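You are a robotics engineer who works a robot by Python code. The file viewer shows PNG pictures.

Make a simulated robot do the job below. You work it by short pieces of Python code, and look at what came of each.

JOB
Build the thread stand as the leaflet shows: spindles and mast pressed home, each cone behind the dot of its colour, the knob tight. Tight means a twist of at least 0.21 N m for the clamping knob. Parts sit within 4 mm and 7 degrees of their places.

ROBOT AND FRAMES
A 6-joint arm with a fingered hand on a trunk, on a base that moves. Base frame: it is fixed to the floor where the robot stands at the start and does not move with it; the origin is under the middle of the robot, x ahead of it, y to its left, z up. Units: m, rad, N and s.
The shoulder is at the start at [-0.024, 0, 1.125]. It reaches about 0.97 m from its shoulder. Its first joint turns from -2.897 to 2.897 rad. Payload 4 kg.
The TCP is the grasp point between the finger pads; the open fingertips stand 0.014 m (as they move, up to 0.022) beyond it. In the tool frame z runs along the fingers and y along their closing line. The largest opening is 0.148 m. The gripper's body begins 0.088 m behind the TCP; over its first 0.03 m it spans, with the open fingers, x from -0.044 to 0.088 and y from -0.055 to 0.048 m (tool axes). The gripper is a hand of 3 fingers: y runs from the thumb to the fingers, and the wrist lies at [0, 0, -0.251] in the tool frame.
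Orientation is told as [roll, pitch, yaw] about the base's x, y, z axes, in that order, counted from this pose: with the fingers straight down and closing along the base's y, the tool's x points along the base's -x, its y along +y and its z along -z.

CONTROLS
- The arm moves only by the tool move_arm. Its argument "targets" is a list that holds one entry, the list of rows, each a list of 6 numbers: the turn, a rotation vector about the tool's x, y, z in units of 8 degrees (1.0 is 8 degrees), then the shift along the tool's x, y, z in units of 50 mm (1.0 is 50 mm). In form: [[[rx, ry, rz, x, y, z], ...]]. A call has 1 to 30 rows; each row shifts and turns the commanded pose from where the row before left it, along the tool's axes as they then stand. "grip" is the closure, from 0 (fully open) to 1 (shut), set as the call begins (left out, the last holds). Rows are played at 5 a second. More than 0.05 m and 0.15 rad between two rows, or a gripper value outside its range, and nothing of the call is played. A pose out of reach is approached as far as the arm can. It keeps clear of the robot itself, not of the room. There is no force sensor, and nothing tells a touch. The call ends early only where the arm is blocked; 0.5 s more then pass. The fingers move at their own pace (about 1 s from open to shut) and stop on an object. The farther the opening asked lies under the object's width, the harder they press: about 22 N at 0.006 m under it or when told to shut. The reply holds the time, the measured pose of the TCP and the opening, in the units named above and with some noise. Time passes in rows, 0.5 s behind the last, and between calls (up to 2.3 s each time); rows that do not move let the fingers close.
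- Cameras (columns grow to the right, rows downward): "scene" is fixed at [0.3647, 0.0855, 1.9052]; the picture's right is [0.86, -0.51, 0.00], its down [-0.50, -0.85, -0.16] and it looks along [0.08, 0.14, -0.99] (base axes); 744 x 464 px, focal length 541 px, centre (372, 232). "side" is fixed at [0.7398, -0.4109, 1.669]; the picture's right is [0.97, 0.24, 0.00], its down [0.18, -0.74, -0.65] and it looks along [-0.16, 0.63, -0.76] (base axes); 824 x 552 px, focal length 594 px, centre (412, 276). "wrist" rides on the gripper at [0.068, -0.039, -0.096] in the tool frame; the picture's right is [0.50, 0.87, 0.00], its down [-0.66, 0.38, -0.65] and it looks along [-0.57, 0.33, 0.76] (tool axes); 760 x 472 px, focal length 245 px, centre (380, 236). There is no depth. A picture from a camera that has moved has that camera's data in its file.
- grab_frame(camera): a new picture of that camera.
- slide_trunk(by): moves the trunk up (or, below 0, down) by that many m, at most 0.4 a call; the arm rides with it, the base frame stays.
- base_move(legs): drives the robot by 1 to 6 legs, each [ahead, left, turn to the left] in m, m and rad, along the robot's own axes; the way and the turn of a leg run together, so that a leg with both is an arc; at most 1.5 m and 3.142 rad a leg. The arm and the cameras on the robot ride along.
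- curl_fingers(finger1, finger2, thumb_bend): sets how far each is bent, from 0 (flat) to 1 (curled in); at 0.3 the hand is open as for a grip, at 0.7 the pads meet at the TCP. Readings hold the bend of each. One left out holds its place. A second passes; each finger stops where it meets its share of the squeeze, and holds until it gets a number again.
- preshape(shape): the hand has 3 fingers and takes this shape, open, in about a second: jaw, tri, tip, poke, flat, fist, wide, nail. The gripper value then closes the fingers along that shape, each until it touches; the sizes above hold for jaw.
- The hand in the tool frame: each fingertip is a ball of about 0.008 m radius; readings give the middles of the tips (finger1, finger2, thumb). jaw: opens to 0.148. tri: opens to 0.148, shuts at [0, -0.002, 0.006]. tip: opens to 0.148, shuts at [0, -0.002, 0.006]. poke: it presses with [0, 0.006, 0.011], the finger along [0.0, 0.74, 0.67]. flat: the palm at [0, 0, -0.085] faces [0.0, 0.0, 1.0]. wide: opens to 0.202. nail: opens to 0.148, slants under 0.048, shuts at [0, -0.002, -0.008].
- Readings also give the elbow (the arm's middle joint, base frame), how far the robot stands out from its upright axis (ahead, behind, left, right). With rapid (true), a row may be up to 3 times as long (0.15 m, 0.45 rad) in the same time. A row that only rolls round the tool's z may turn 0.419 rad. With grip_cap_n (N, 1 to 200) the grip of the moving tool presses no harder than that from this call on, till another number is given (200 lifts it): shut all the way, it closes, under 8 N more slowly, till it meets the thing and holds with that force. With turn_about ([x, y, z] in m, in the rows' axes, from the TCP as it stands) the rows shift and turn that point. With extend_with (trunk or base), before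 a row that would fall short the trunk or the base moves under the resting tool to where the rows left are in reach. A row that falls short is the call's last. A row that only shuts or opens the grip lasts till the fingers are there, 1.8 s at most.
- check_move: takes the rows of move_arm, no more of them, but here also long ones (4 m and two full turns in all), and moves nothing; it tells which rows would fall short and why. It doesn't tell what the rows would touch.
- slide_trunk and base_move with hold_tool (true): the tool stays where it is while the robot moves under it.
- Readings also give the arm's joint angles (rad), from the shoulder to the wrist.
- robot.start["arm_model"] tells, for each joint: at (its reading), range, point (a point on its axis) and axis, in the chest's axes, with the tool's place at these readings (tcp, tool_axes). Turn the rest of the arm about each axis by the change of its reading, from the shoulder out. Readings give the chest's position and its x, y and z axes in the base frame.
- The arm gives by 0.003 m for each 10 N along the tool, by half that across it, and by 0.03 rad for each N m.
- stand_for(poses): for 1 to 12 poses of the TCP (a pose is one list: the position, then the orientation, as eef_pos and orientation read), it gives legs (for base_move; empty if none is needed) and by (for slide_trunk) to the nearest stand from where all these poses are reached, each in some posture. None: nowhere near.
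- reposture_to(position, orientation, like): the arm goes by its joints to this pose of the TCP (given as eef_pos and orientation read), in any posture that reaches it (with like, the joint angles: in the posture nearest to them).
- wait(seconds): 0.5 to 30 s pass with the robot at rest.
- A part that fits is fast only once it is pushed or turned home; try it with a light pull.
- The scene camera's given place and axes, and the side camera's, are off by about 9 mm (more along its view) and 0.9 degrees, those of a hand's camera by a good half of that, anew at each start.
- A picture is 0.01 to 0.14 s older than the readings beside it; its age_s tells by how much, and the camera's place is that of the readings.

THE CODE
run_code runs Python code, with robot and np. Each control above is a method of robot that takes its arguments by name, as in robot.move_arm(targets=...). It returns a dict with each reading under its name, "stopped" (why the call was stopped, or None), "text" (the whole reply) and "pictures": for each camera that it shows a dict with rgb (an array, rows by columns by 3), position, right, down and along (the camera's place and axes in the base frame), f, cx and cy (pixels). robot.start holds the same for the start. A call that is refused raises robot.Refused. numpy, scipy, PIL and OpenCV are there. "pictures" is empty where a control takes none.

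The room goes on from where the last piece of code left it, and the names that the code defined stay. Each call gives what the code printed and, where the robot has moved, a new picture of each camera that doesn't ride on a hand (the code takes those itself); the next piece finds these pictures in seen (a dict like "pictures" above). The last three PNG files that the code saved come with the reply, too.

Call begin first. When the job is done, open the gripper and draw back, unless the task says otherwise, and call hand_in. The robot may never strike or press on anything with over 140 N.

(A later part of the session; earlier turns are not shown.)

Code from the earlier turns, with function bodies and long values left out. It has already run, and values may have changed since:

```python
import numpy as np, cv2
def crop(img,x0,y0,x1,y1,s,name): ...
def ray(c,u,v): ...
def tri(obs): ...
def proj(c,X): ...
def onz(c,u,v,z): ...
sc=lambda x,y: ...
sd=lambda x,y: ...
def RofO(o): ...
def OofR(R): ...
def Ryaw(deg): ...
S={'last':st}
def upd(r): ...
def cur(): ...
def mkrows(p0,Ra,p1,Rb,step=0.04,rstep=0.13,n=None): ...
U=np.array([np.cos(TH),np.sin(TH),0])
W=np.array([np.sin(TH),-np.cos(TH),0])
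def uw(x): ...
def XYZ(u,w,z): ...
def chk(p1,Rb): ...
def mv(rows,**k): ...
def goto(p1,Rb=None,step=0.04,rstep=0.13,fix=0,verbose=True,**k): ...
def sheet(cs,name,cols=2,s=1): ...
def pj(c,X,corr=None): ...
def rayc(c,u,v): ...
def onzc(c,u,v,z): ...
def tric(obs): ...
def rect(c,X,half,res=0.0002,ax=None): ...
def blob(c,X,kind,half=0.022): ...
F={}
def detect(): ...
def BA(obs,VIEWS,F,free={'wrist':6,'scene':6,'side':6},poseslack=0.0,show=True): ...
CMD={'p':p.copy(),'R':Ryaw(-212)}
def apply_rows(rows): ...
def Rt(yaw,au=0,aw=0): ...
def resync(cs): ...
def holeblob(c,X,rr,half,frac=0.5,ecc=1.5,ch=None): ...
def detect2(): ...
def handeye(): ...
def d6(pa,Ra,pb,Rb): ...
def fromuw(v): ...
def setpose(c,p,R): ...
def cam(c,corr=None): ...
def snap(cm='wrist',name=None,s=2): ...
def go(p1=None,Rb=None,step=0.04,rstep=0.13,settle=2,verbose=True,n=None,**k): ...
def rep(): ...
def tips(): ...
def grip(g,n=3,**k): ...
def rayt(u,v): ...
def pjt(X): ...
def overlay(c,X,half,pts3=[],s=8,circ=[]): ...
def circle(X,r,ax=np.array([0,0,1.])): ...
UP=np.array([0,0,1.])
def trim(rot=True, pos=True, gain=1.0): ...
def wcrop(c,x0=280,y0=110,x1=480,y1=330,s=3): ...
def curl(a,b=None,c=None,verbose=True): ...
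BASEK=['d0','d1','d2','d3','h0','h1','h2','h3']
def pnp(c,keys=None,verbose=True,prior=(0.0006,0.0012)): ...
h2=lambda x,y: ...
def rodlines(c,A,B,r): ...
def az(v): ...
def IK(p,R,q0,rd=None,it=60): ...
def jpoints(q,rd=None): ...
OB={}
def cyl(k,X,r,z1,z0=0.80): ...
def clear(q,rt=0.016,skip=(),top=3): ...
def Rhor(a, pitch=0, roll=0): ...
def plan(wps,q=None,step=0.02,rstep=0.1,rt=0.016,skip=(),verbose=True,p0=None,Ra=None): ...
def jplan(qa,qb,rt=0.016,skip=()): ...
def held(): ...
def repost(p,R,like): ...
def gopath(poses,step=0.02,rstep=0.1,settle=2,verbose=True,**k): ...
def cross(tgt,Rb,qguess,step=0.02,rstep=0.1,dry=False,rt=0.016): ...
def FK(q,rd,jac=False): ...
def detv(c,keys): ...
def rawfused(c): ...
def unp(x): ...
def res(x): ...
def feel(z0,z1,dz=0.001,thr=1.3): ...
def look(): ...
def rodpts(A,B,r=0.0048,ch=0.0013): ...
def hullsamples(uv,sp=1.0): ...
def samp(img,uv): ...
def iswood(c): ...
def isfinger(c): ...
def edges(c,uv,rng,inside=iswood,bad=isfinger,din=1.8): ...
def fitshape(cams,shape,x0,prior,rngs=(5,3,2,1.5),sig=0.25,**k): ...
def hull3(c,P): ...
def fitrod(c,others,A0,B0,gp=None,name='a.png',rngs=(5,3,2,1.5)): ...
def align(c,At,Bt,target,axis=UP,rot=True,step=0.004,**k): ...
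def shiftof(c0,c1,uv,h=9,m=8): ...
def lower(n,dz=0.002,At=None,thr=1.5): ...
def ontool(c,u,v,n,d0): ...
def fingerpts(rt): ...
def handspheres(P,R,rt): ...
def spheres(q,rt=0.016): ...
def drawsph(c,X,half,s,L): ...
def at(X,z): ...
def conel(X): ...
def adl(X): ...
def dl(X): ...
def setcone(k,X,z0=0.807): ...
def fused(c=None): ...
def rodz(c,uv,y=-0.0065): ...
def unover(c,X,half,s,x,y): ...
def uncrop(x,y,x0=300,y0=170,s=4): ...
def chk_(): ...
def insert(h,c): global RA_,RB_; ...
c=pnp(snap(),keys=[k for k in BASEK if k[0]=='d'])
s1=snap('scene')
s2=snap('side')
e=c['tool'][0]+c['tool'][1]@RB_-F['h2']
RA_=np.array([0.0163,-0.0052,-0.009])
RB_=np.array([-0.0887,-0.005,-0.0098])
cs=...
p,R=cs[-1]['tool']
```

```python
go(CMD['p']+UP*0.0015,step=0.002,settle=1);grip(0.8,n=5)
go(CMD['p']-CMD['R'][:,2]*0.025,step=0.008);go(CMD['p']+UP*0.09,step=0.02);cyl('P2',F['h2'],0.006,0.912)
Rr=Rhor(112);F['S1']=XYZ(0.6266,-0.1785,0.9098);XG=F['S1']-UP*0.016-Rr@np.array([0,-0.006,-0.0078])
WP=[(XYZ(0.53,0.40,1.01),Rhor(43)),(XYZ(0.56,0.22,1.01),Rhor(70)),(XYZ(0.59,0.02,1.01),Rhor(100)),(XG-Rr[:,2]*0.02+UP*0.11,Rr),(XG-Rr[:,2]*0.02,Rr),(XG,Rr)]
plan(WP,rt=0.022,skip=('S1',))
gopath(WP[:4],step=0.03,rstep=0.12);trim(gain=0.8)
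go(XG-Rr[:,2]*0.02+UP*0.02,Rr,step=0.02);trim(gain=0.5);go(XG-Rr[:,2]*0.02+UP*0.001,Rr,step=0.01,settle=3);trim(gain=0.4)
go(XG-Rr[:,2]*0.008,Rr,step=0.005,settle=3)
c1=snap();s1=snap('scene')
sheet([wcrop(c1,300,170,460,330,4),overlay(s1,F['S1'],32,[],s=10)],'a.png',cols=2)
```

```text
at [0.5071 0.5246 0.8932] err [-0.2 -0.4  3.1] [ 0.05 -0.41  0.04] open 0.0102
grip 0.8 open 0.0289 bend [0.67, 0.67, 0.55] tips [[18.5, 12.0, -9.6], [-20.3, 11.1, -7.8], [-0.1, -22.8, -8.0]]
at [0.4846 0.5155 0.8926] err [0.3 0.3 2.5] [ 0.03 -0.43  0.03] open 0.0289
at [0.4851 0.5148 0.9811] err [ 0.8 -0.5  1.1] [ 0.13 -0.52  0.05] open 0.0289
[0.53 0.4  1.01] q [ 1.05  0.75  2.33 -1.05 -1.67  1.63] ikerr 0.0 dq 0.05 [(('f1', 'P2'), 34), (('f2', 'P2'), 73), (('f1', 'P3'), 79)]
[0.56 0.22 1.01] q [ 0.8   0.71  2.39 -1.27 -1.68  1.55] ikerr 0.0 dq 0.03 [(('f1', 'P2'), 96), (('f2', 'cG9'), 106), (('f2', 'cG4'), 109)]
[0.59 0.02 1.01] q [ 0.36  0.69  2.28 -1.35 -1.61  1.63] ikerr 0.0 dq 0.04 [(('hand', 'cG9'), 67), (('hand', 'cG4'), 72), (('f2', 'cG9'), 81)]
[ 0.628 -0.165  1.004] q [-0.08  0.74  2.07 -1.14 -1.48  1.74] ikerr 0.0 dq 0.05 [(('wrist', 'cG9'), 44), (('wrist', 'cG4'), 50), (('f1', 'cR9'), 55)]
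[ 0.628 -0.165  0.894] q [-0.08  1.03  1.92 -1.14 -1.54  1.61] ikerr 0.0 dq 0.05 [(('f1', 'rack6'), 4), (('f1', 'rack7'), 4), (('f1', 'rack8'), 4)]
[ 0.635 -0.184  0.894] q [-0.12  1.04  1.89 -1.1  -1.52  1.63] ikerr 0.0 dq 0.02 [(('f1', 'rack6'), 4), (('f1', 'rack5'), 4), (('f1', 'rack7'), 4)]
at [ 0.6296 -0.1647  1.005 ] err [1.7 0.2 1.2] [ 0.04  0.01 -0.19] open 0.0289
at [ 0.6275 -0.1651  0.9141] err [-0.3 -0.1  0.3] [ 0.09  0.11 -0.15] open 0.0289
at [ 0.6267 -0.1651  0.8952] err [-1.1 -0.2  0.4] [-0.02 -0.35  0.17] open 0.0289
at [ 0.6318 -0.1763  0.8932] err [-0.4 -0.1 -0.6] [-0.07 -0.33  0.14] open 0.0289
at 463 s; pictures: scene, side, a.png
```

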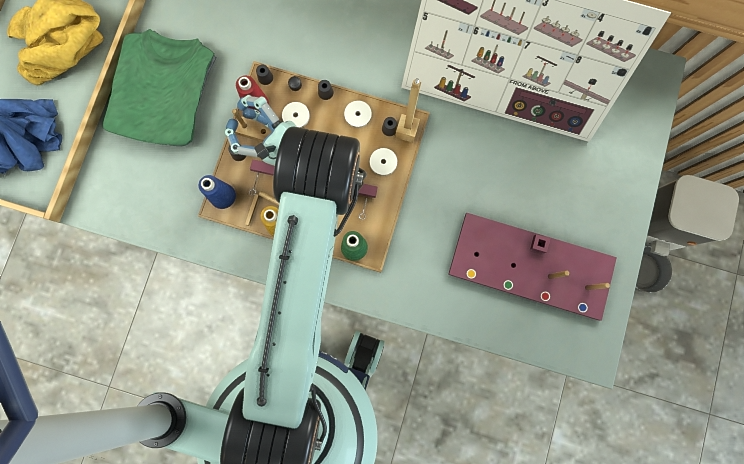

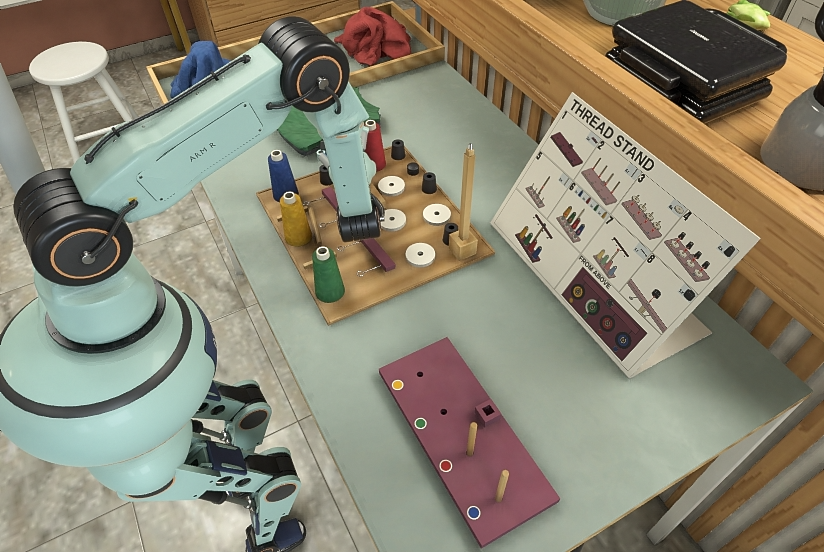

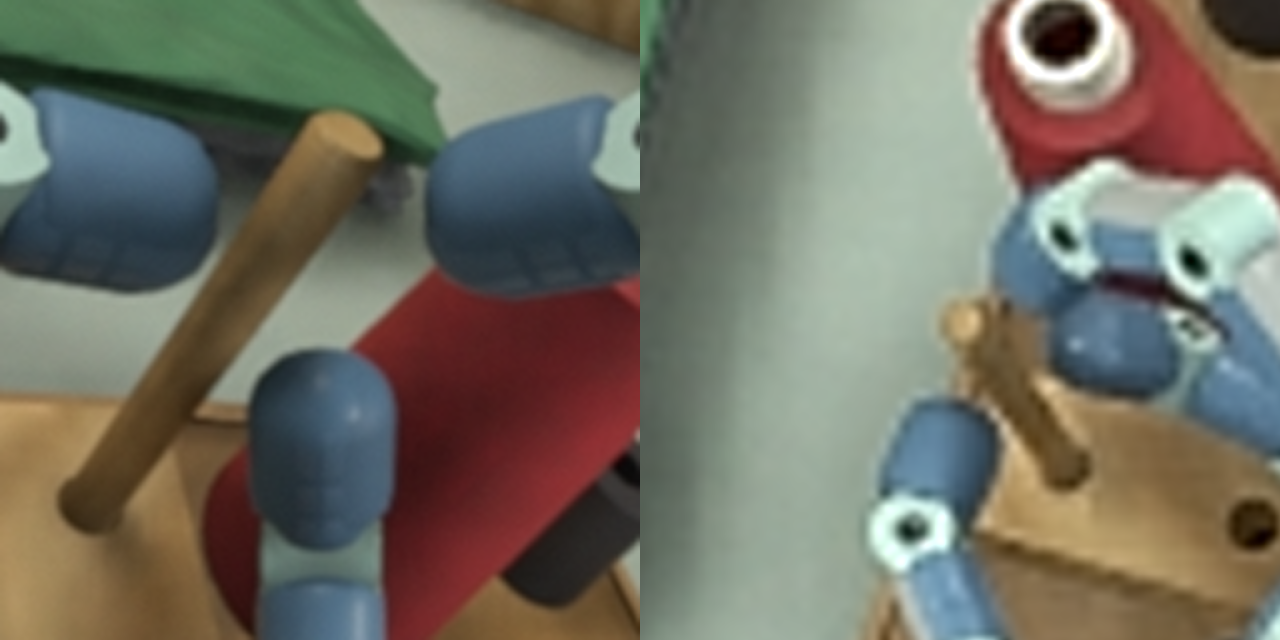

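```python
top,e=tric([(c1,*uncrop(349,138)),(s1,*unover(s1,F['S1'],32,10,323,322))]);print(uw(top),e)
bot=onzc(c1,*uncrop(91,503),0.827);p,R=c1['tool'];At,Bt=R.T@(top-p),R.T@(bot-p);g0=At+(Bt-At)*At[0]/(At[0]-Bt[0]);print(At*1000,Bt*1000,g0*1000)
dl_=R@np.array([0,g0[1]+0.006,g0[2]+0.0076]);print(uw(dl_)*1000)
go(CMD['p']+dl_,step=0.002,settle=3)
cs=[snap()];grip(1.0,n=8,grip_cap_n=5);cs.append(snap())
go(CMD['p']+UP*0.008,step=0.002);cs.append(snap());print(held())
sheet([wcrop(c,300,170,460,330,4) for c in cs],'a.png',cols=3)
```

```text
[ 0.627  -0.1793  0.9095] [0.48 0.48]
[15.9884 -5.8231  0.9092] [-66.4916  -5.3667  -0.2434] [ 0.     -5.7346  0.6857]
[ 3.2015 -7.6468 -0.0307]
at [ 0.6337 -0.1837  0.8922] err [-1.7  0.1 -1.5] [-0.08 -0.35  0.26] open 0.0289
grip 1.0 open 0.0086 bend [0.75, 0.74, 0.59] tips [[6.6, 5.4, -9.0], [-6.2, 5.4, -8.3], [-0.5, -16.6, -8.8]]
at [ 0.6335 -0.1848  0.9009] err [-1.8 -1.  -0.9] [-0.04 -0.25  0.27] open 0.0085
(0.0085, [[6.6, 5.4, -9.0], [-6.2, 5.4, -8.3], [-0.5, -16.6, -8.8]])
at 468 s; pictures: scene, side, a.png
```

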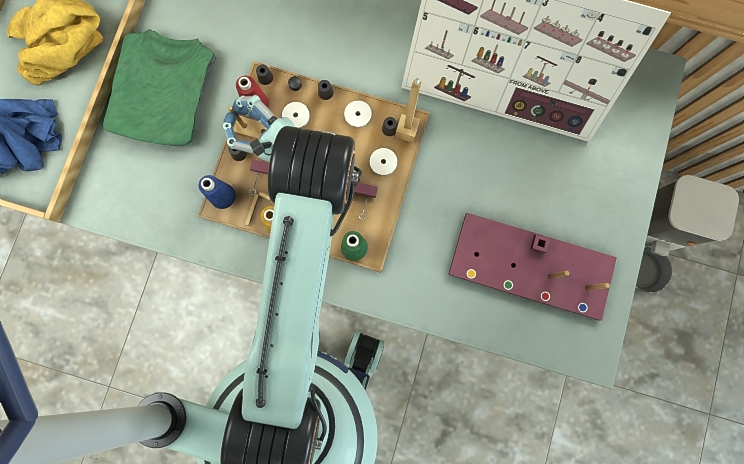

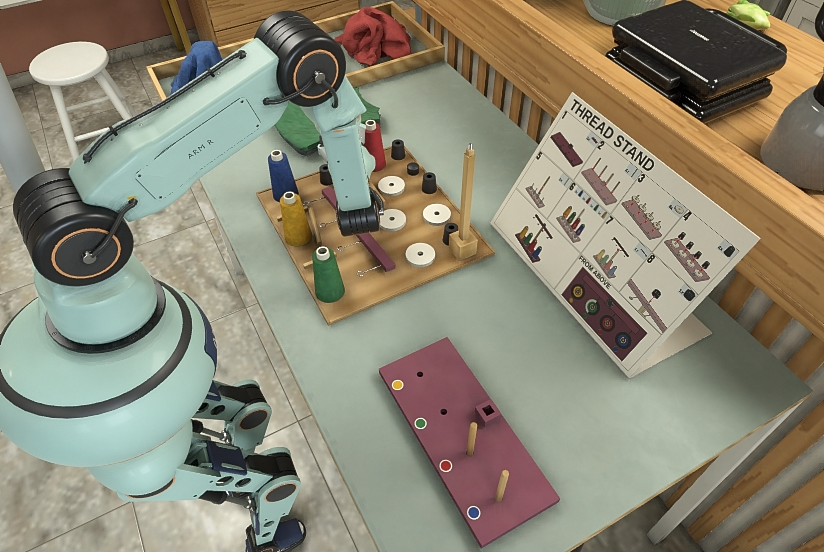

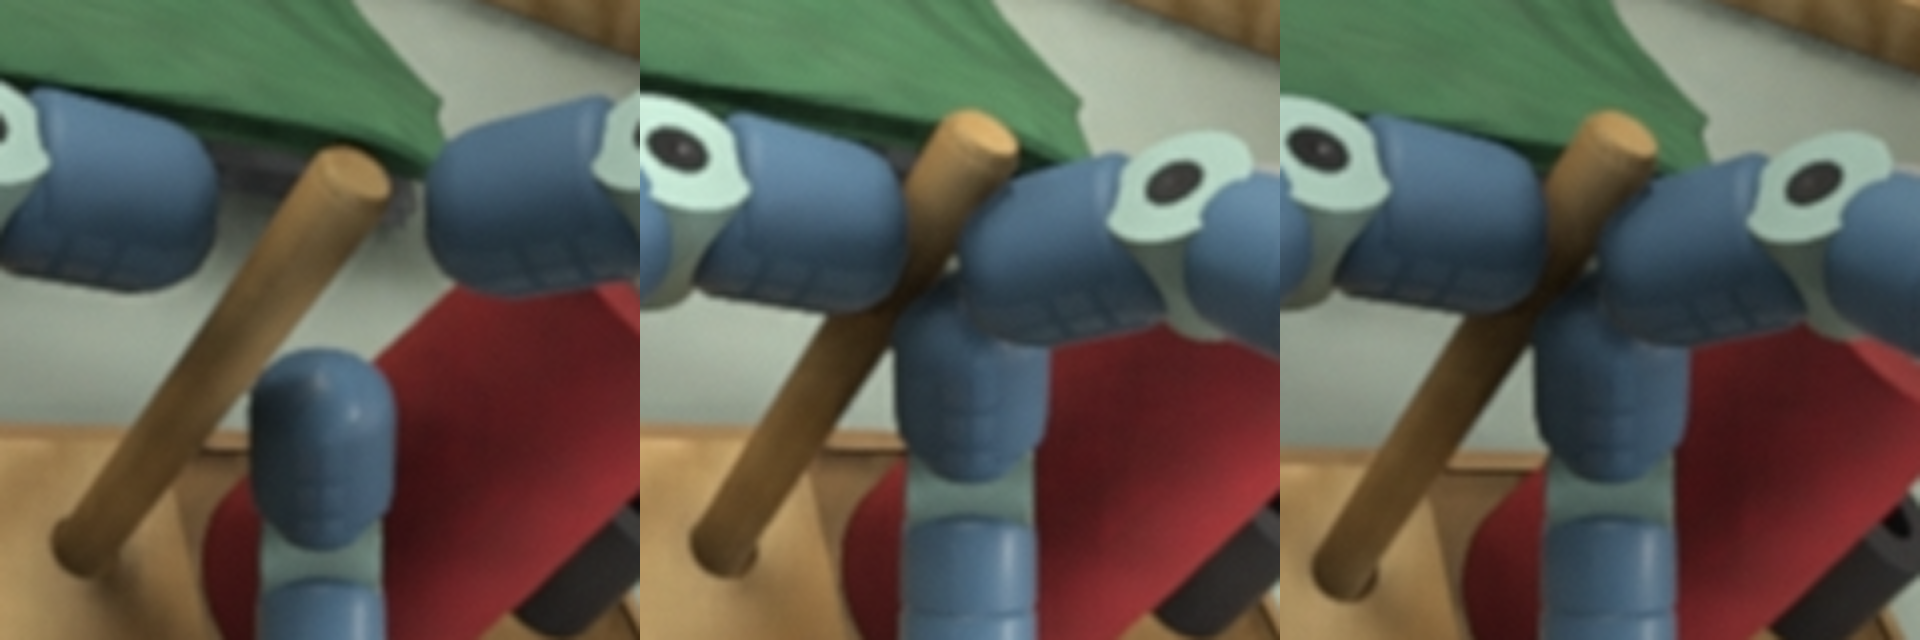

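```python
go(CMD['p']-UP*0.008-CMD['R'][:,2]*0.005,step=0.002);grip(0.8,n=5)
c1=snap();s1=snap('scene')
sheet([wcrop(c1,300,170,460,330,4),overlay(s1,F['S1'],32,[],s=10)],'a.png',cols=2)
```

```text
at [ 0.6328 -0.1796  0.8932] err [-0.7 -0.5 -0.5] [-0.05 -0.33  0.17] open 0.0078
grip 0.8 open 0.0287 bend [0.67, 0.67, 0.55] tips [[18.8, 11.8, -8.0], [-19.1, 11.7, -7.9], [0.8, -22.7, -8.0]]
at 472 s; pictures: scene, side, a.png
```

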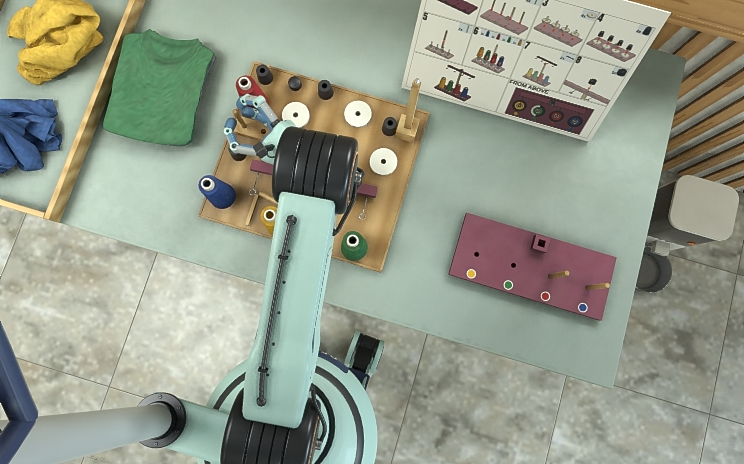

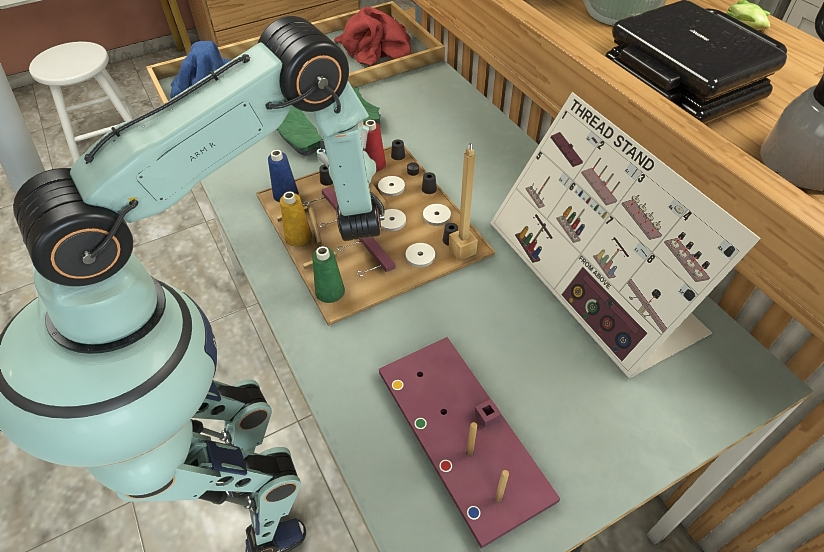

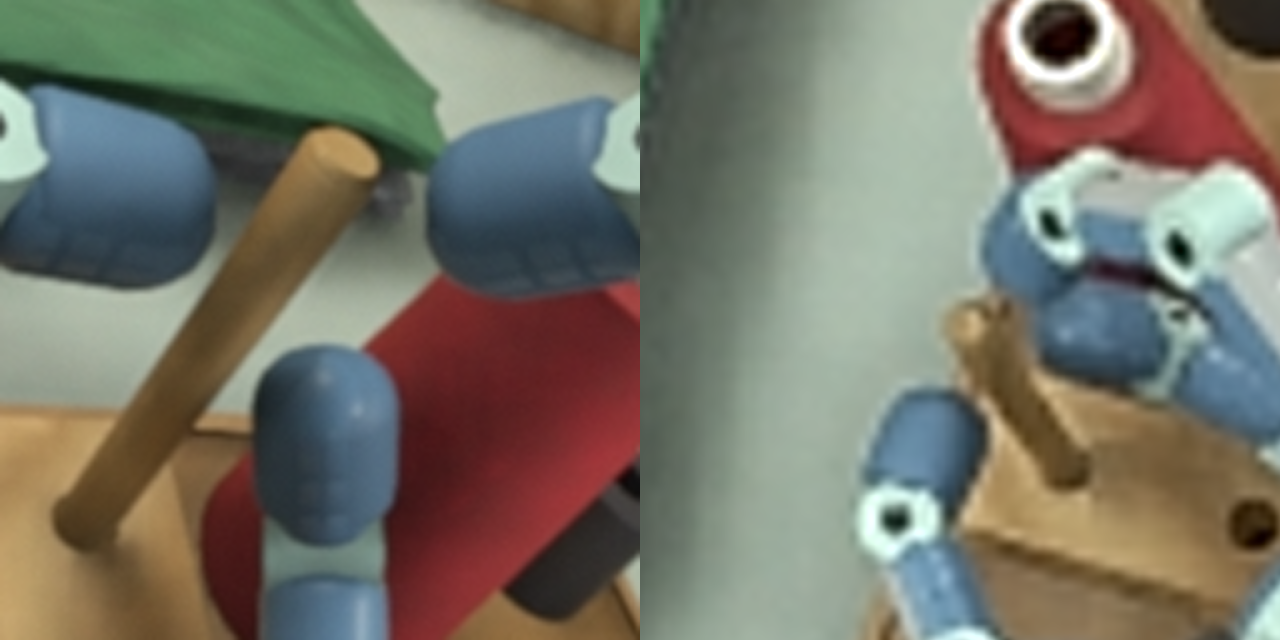

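```python
def rodtop_tool(c,uv,ztop=0.9095):
    p,R=c['tool'];return R.T@(onzc(c,*uv,ztop)-p)
uv0=np.array(uncrop(345,154));At=rodtop_tool(c1,uv0);print(At*1000)
p,R=c1['tool'];go(CMD['p']+R@np.array([0,At[1]+0.0063,At[2]+0.0088]),step=0.002,settle=3)
cs=[snap()];sh=shiftof(c1,cs[0],uv0,h=8,m=12);print(sh,rodtop_tool(cs[0],uv0+sh)*1000)
grip(1.0,n=8,grip_cap_n=5);cs.append(snap())
sheet([wcrop(c,300,170,460,330,4) for c in cs],'a.png',cols=2)
```

```text
[15.672  -5.8185 -2.4873]
at [ 0.6349 -0.1852  0.893 ] err [-1.3 -0.3 -0.8] [-0.08 -0.32  0.18] open 0.0287
[0.0517 6.7905] [16.485  -6.4505 -9.152 ]
grip 1.0 open 0.0099 bend [0.74, 0.74, 0.59] tips [[8.2, 4.8, -9.1], [-7.9, 6.2, -8.6], [-0.7, -16.4, -7.9]]
at 476 s; pictures: scene, side, a.png
```

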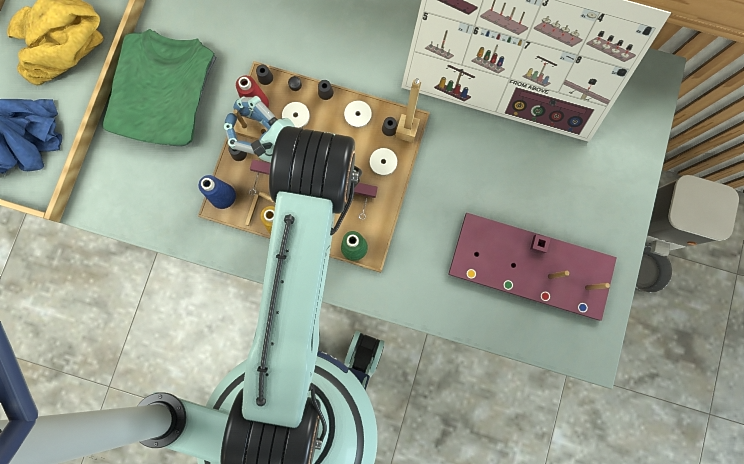

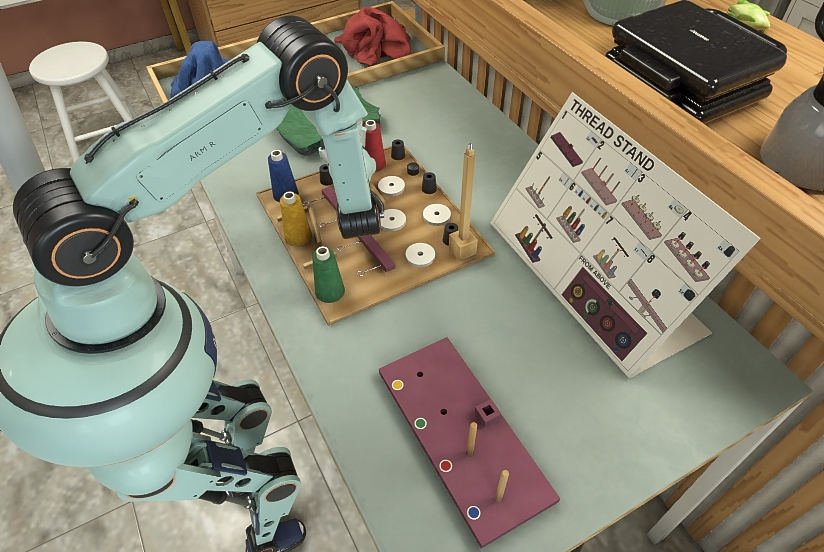

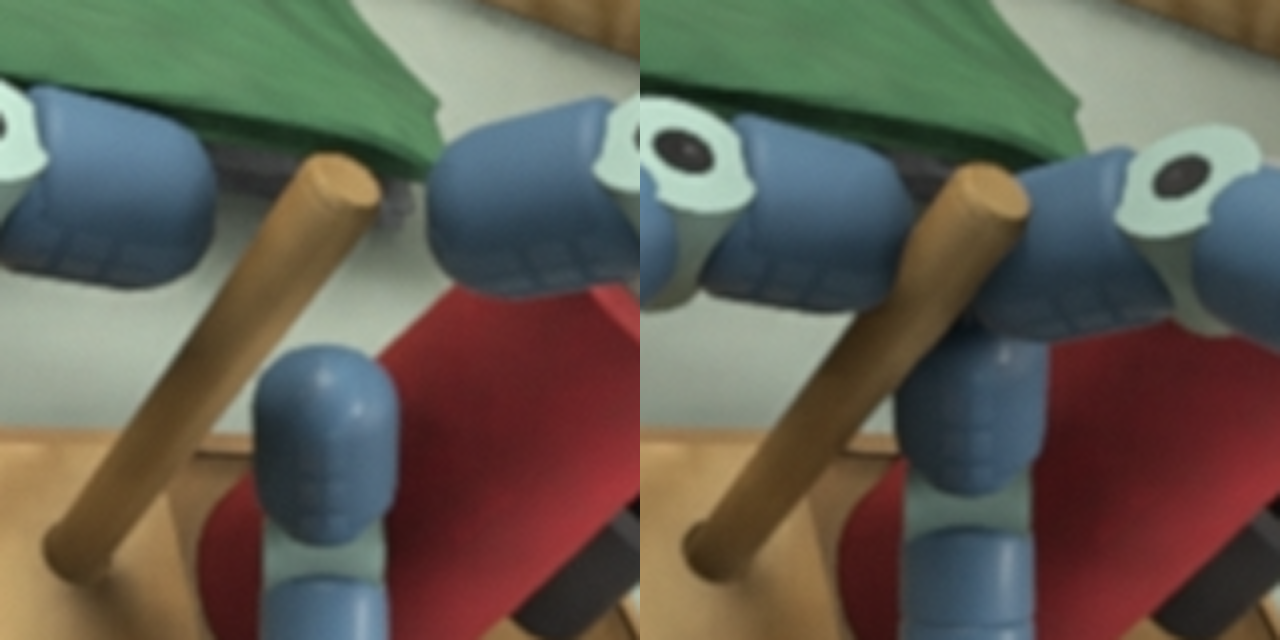

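```python
cref=cs[-1];uvtop=np.array(uncrop(353,193));cs=[];P=CMD['p'].copy()
for i in range(3):
    gopath([(P+UP*0.012,None),(P+UP*0.003,None),(P+UP*0.012,None),(P+UP*0.003,None)],step=0.004,verbose=False);chk_()
sheet([wcrop(c,300,170,460,330,4) for c in cs],'a.png',cols=3)
```

```text
shift [-0.98 -0.61] (0.0095, [[8.1, 5.6, -8.0], [-8.0, 5.6, -8.3], [-0.7, -16.4, -7.9]])
   shift [0.17 0.59] (0.0103, [[8.5, 4.3, -9.3], [-9.1, 4.6, -9.3], [0.0, -15.5, -8.8]])
   shift [-0.18  0.8 ] (0.0104, [[6.8, 5.5, -8.8], [-9.1, 4.6, -9.3], [0.1, -15.7, -7.5]])
at 484 s; pictures: scene, side, a.png
```

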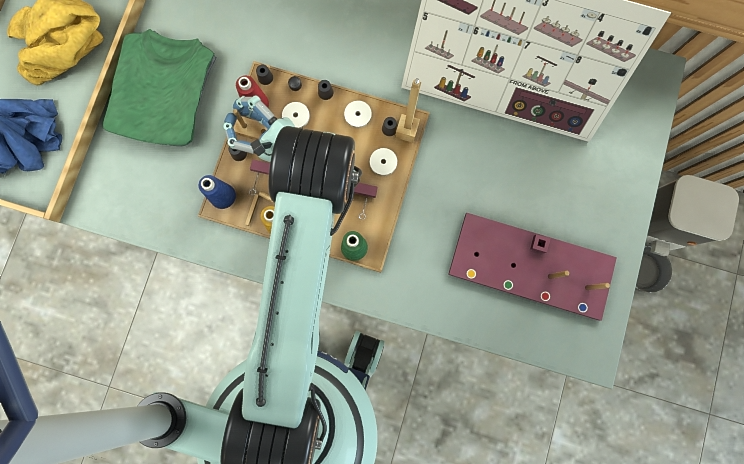

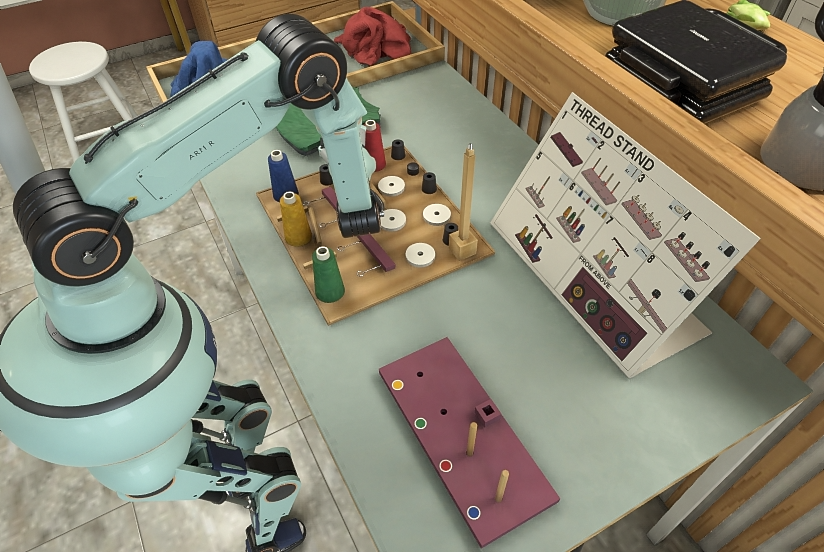

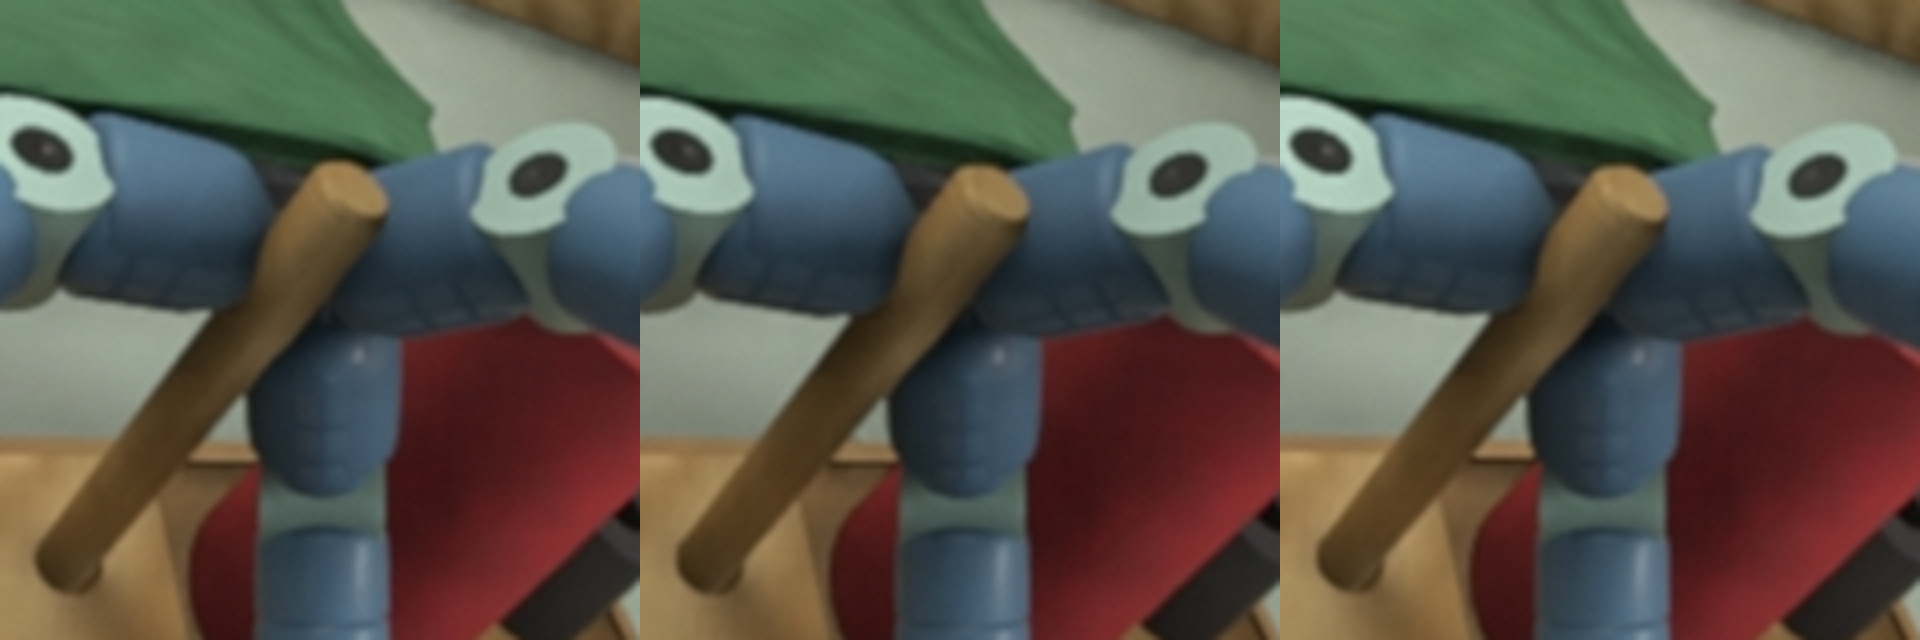

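```python
go(P,step=0.002);grip(0.8,n=5)
c2=snap();sh=shiftof(c1,c2,uv0,h=8,m=14);At=rodtop_tool(c2,uv0+sh);print(sh,At*1000)
p,R=c2['tool'];go(CMD['p']+R@np.array([0,At[1]+0.0060,At[2]+0.0082]),step=0.002,settle=3)
cs=[snap()];sh=shiftof(c1,cs[0],uv0,h=8,m=14);print(sh,rodtop_tool(cs[0],uv0+sh)*1000)
grip(1.0,n=8,grip_cap_n=5);cs.append(snap())
cref=cs[-1];P=CMD['p'].copy();uvtop=uv0+shiftof(c1,cref,uv0,h=7,m=14);print((uvtop-[300,170])*4+1.5)
gopath([(P+UP*0.012,None),(P+UP*0.003,None),(P+UP*0.012,None),(P+UP*0.003,None)],step=0.004,verbose=False);chk_()
sheet([wcrop(c,300,170,460,330,4) for c in cs],'a.png',cols=3)
```

```text
at [ 0.635  -0.1849  0.8928] err [-1.2 -0.  -0.9] [-0.08 -0.3   0.21] open 0.0105
grip 0.8 open 0.0288 bend [0.67, 0.67, 0.55] tips [[19.9, 10.8, -8.8], [-18.8, 11.1, -8.2], [-0.1, -22.8, -8.3]]
[-1.2228  4.1132] [16.2917 -6.9481 -7.2587]
at [ 0.6351 -0.1854  0.8932] err [-0.6  0.7 -0.6] [-0.07 -0.3   0.17] open 0.0288
[0.1075 5.7472] [16.3039 -6.2844 -8.0489]
grip 1.0 open 0.0105 bend [0.74, 0.74, 0.59] tips [[7.6, 4.7, -9.0], [-8.2, 5.8, -9.0], [0.3, -15.9, -7.4]]
[353.4073 178.4671]
   shift [-0.42  0.04] (0.0115, [[7.6, 4.4, -10.4], [-7.2, 6.1, -9.5], [0.9, -15.7, -9.3]])
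at 494 s; pictures: scene, side, a.png
```

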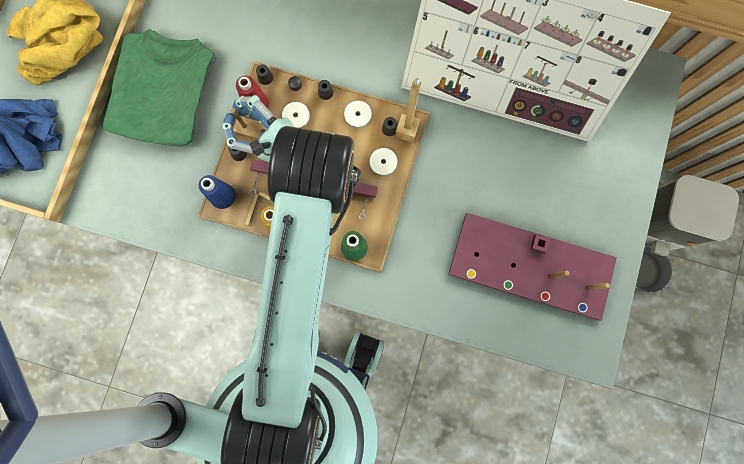

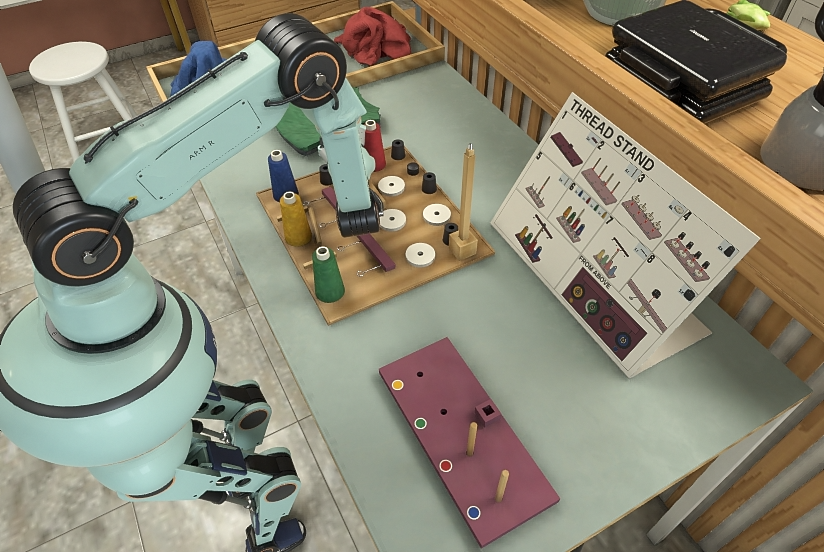

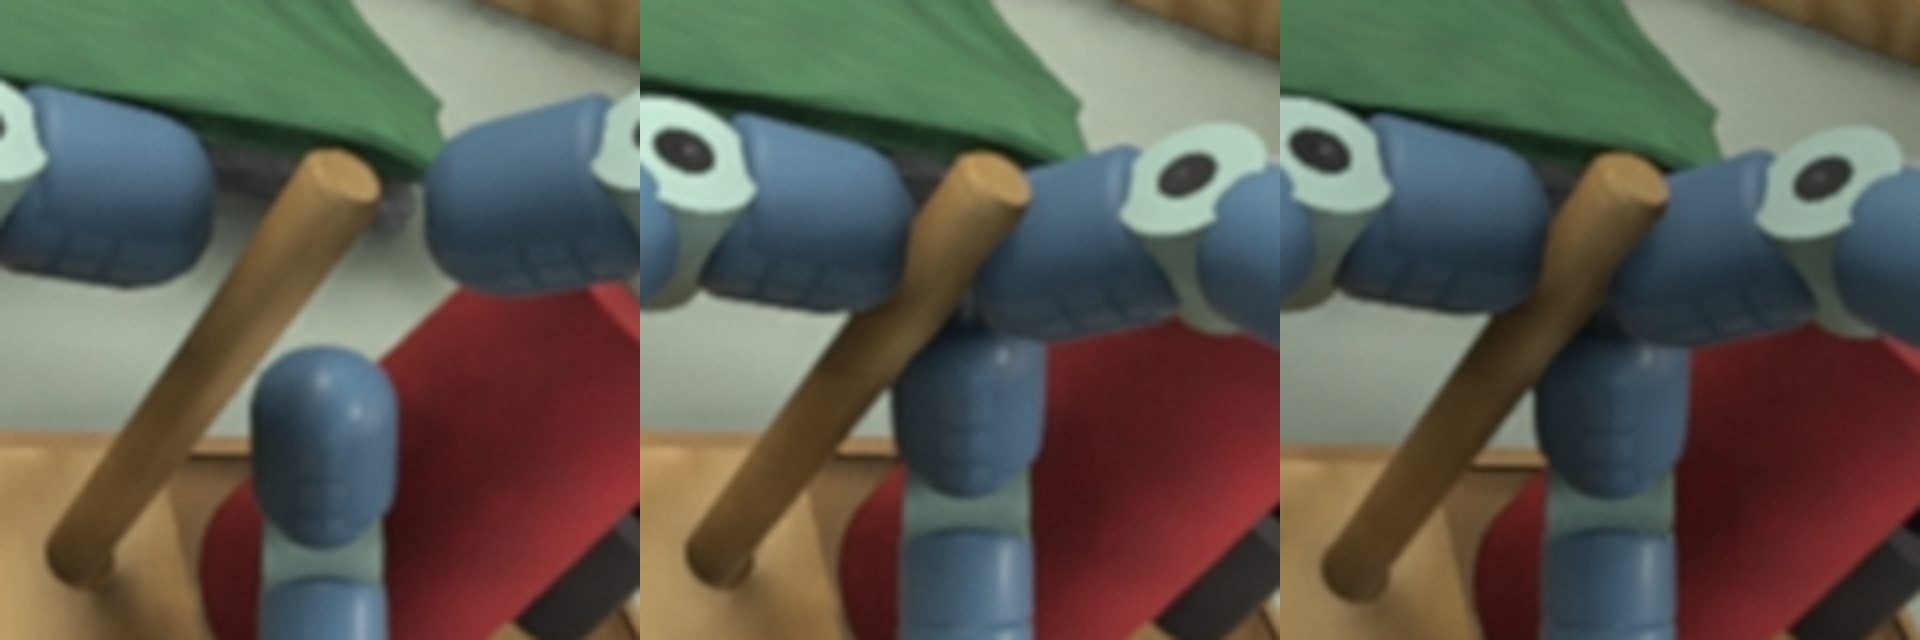

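```python
cs=[]
go(CMD['p']+UP*0.025,step=0.004);chk_()
go(CMD['p']+UP*0.085,step=0.012);chk_()
del OB['S1']
RB_=np.array([-0.0887,-0.0055,-0.008]);RA_=np.array([0.0163,-0.0052,-0.008])
Rr=Rhor(30);X=F['h1']+UP*0.015-Rr@RB_
WP2=[(XYZ(0.60,-0.02,1.0),Rhor(100)),(XYZ(0.57,0.22,1.0),Rhor(65)),(XYZ(0.53,0.40,0.96),Rhor(40)),(X,Rr)]
plan(WP2,rt=0.014);ok=True
for X_,R_ in WP2:
    go(X_,R_,step=0.012,rstep=0.05);c=chk_()
    if S['last']['opening']<0.005: ok=False;break
c=pnp(snap());s1=snap('scene');s2=snap('side')
if ok: RA_,RB_=fitrod(c,[s1,s2],RA_,RB_,gp=[-0.0055,-0.008],rngs=(6,4,2,1.5))
```

```text
at [ 0.634  -0.1868  0.9215] err [-1.7 -0.7 -0.3] [-0.09 -0.37  0.23] open 0.0115
   shift [-0.52  0.12] (0.0115, [[7.6, 4.4, -10.4], [-7.2, 6.1, -9.5], [0.9, -15.7, -9.3]])
at [ 0.6345 -0.1861  1.0054] err [-1.2 -0.1 -1.3] [-0.08 -0.35  0.13] open 0.0115
   shift [-0.86  0.06] (0.0115, [[7.6, 4.4, -10.4], [-7.2, 6.1, -9.5], [0.9, -15.7, -9.3]])
[ 0.6  -0.02  1.  ] q [ 0.24  0.72  2.27 -1.24 -1.59  1.6 ] ikerr 0.0 dq 0.05 [(('wrist', 'cG9'), 37), (('wrist', 'cG4'), 44), (('hand', 'cG9'), 50)]
[0.57 0.22 1.  ] q [ 0.75  0.74  2.42 -1.14 -1.7   1.5 ] ikerr 0.0 dq 0.04 [(('hand', 'cG9'), 53), (('wrist', 'cG9'), 55), (('wrist', 'cG4'), 57)]
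[0.53 0.4  0.96] q [ 1.02  0.89  2.3  -0.97 -1.73  1.54] ikerr 0.0 dq 0.03 [(('f1', 'P2'), 74), (('f1', 'base'), 83), (('f1', 'sock'), 89)]
[0.507 0.446 0.921] q [ 1.05  1.02  2.25 -0.84 -1.79  1.51] ikerr 0.0 dq 0.04 [(('f1', 'P2'), 42), (('f1', 'base'), 44), (('f0', 'P2'), 54)]
at [ 0.5993 -0.0208  1.0008] err [-0.7 -0.8  0.8] [-0.23 -0.02  0.03] open 0.0115
   shift [-0.64  0.26] (0.0115, [[7.6, 4.4, -10.4], [-7.2, 6.1, -9.5], [-0.5, -16.2, -7.4]])
at [0.5699 0.2204 1.0011] err [-0.1  0.4  1.1] [-0.24 -0.29  0.06] open 0.0115
   shift [-0.56  0.53] (0.0115, [[7.6, 4.4, -10.4], [-7.2, 6.1, -9.5], [-0.5, -16.2, -7.4]])
at [0.5289 0.399  0.9624] err [-1.1 -1.   2.4] [-0.09  0.   -0.09] open 0.0115
   shift [-0.65  0.64] (0.0115, [[7.6, 4.4, -10.4], [-7.2, 6.1, -9.5], [-0.5, -16.2, -7.4]])
at [0.5074 0.4448 0.9224] err [ 0.2 -0.8  1.5] [-0.03  0.09  0.  ] open 0.0115
   shift [-0.55  0.82] (0.0115, [[6.9, 5.1, -11.1], [-7.2, 6.1, -9.5], [-0.5, -16.2, -7.4]])
pnp ['d0', 'd1', 'd3', 'h1'] shift [ 1.13 -0.5  -1.44] rot [-0.47 -0.24 -0.13] max px 0.65
tool A [17.3 -5.3 -9.3] B [-87.7  -5.2 -11.3] r 4.91 n [192, 54, 5] sd [0.25 0.13 0.33 0.26 0.08 0.17]
world B [0.4989 0.4376 0.8335] tilt deg [ 1.23 -0.34]
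at 511 s; pictures: scene, side, a.png
```

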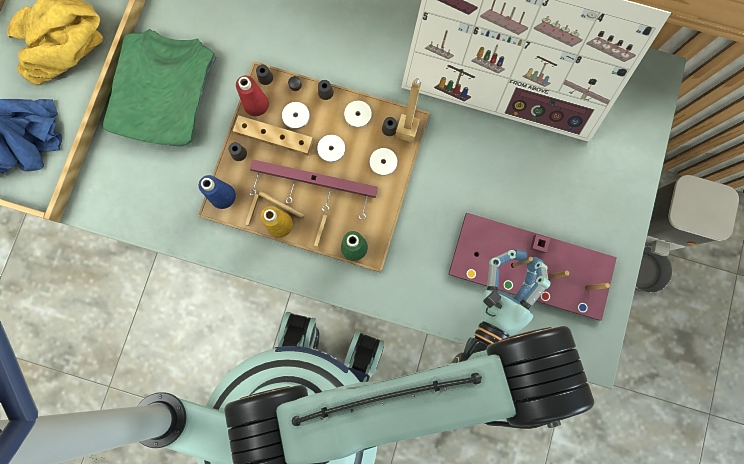

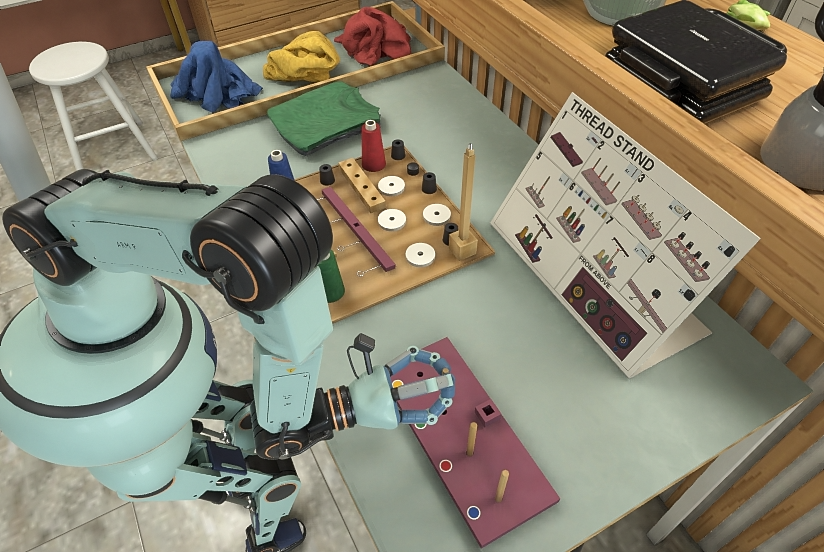

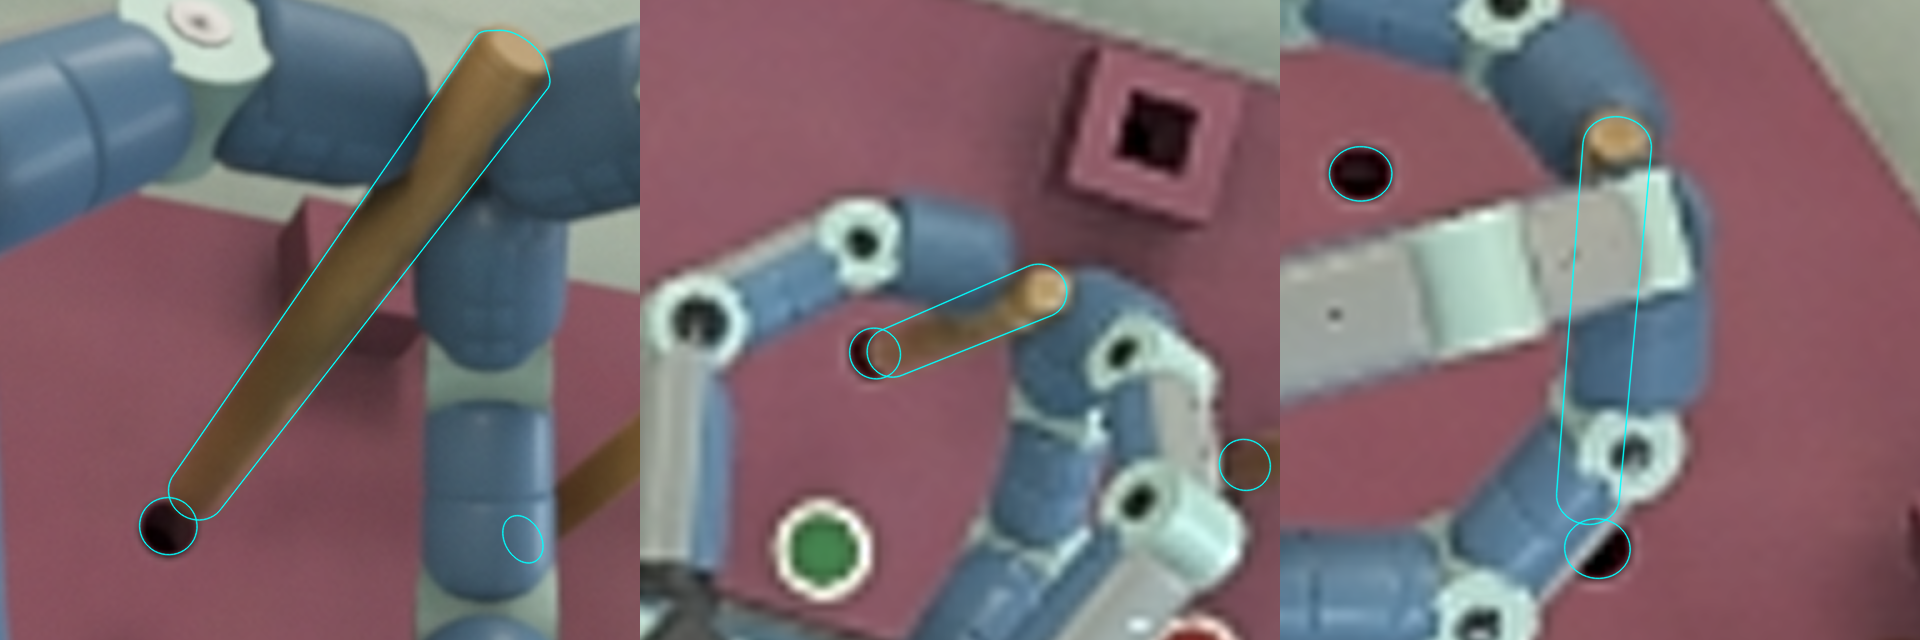

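```python
go(CMD['p']+UP*0.012,step=0.004,settle=3)
c=pnp(snap());s1=snap('scene');s2=snap('side')
RA_,RB_=fitrod(c,[s1,s2],RA_,RB_,gp=[-0.0055,-0.009],rngs=(3,2,1.5))
align(c,RA_,RB_,F['h1']+UP*0.0025,settle=3)
c=pnp(snap(),keys=['d0','d1','d2','d3']);s1=snap('scene');p,R=c['tool'];A,B=p+R@RA_,p+R@RB_;print('tip-hole',uw(B-F['h1'])*1000)
sheet([overlay(c,F['h1'],20,[circle(F['h1'],0.0052),hull3(c,rodpts(A,B,0.0046))],s=16),overlay(s1,F['h1'],10,[circle(F['h1'],0.0052),hull3(s1,rodpts(A,B,0.0046))],s=32)],'b.png')
```

```text
at [0.5065 0.4443 0.9342] err [-0.8 -1.3  1.3] [-0.07  0.04  0.12] open 0.0115
pnp ['d0', 'd1', 'd3', 'h1'] shift [ 0.64 -0.1  -1.37] rot [-0.6   0.46 -0.27] max px 0.39
tool A [17.2 -5.  -8.3] B [-87.7  -5.  -10.8] r 4.9 n [206, 55, 3] sd [0.19 0.11 0.27 0.22 0.07 0.15]
world B [0.4988 0.438  0.8452] tilt deg [ 0.83 -0.4 ]
at [0.5075 0.446  0.91  ] err [-0.4 -0.7  2.5] [-0.33 -0.26  0.12] open 0.0115
pnp ['d0', 'd1', 'd3'] shift [ 0.45 -0.11  0.29] rot [-0.05  0.01 -0.13] max px 0.04
tip-hole [-1.2225  0.0653  5.666 ]
at 515 s; pictures: scene, side, a.png, b.png
```

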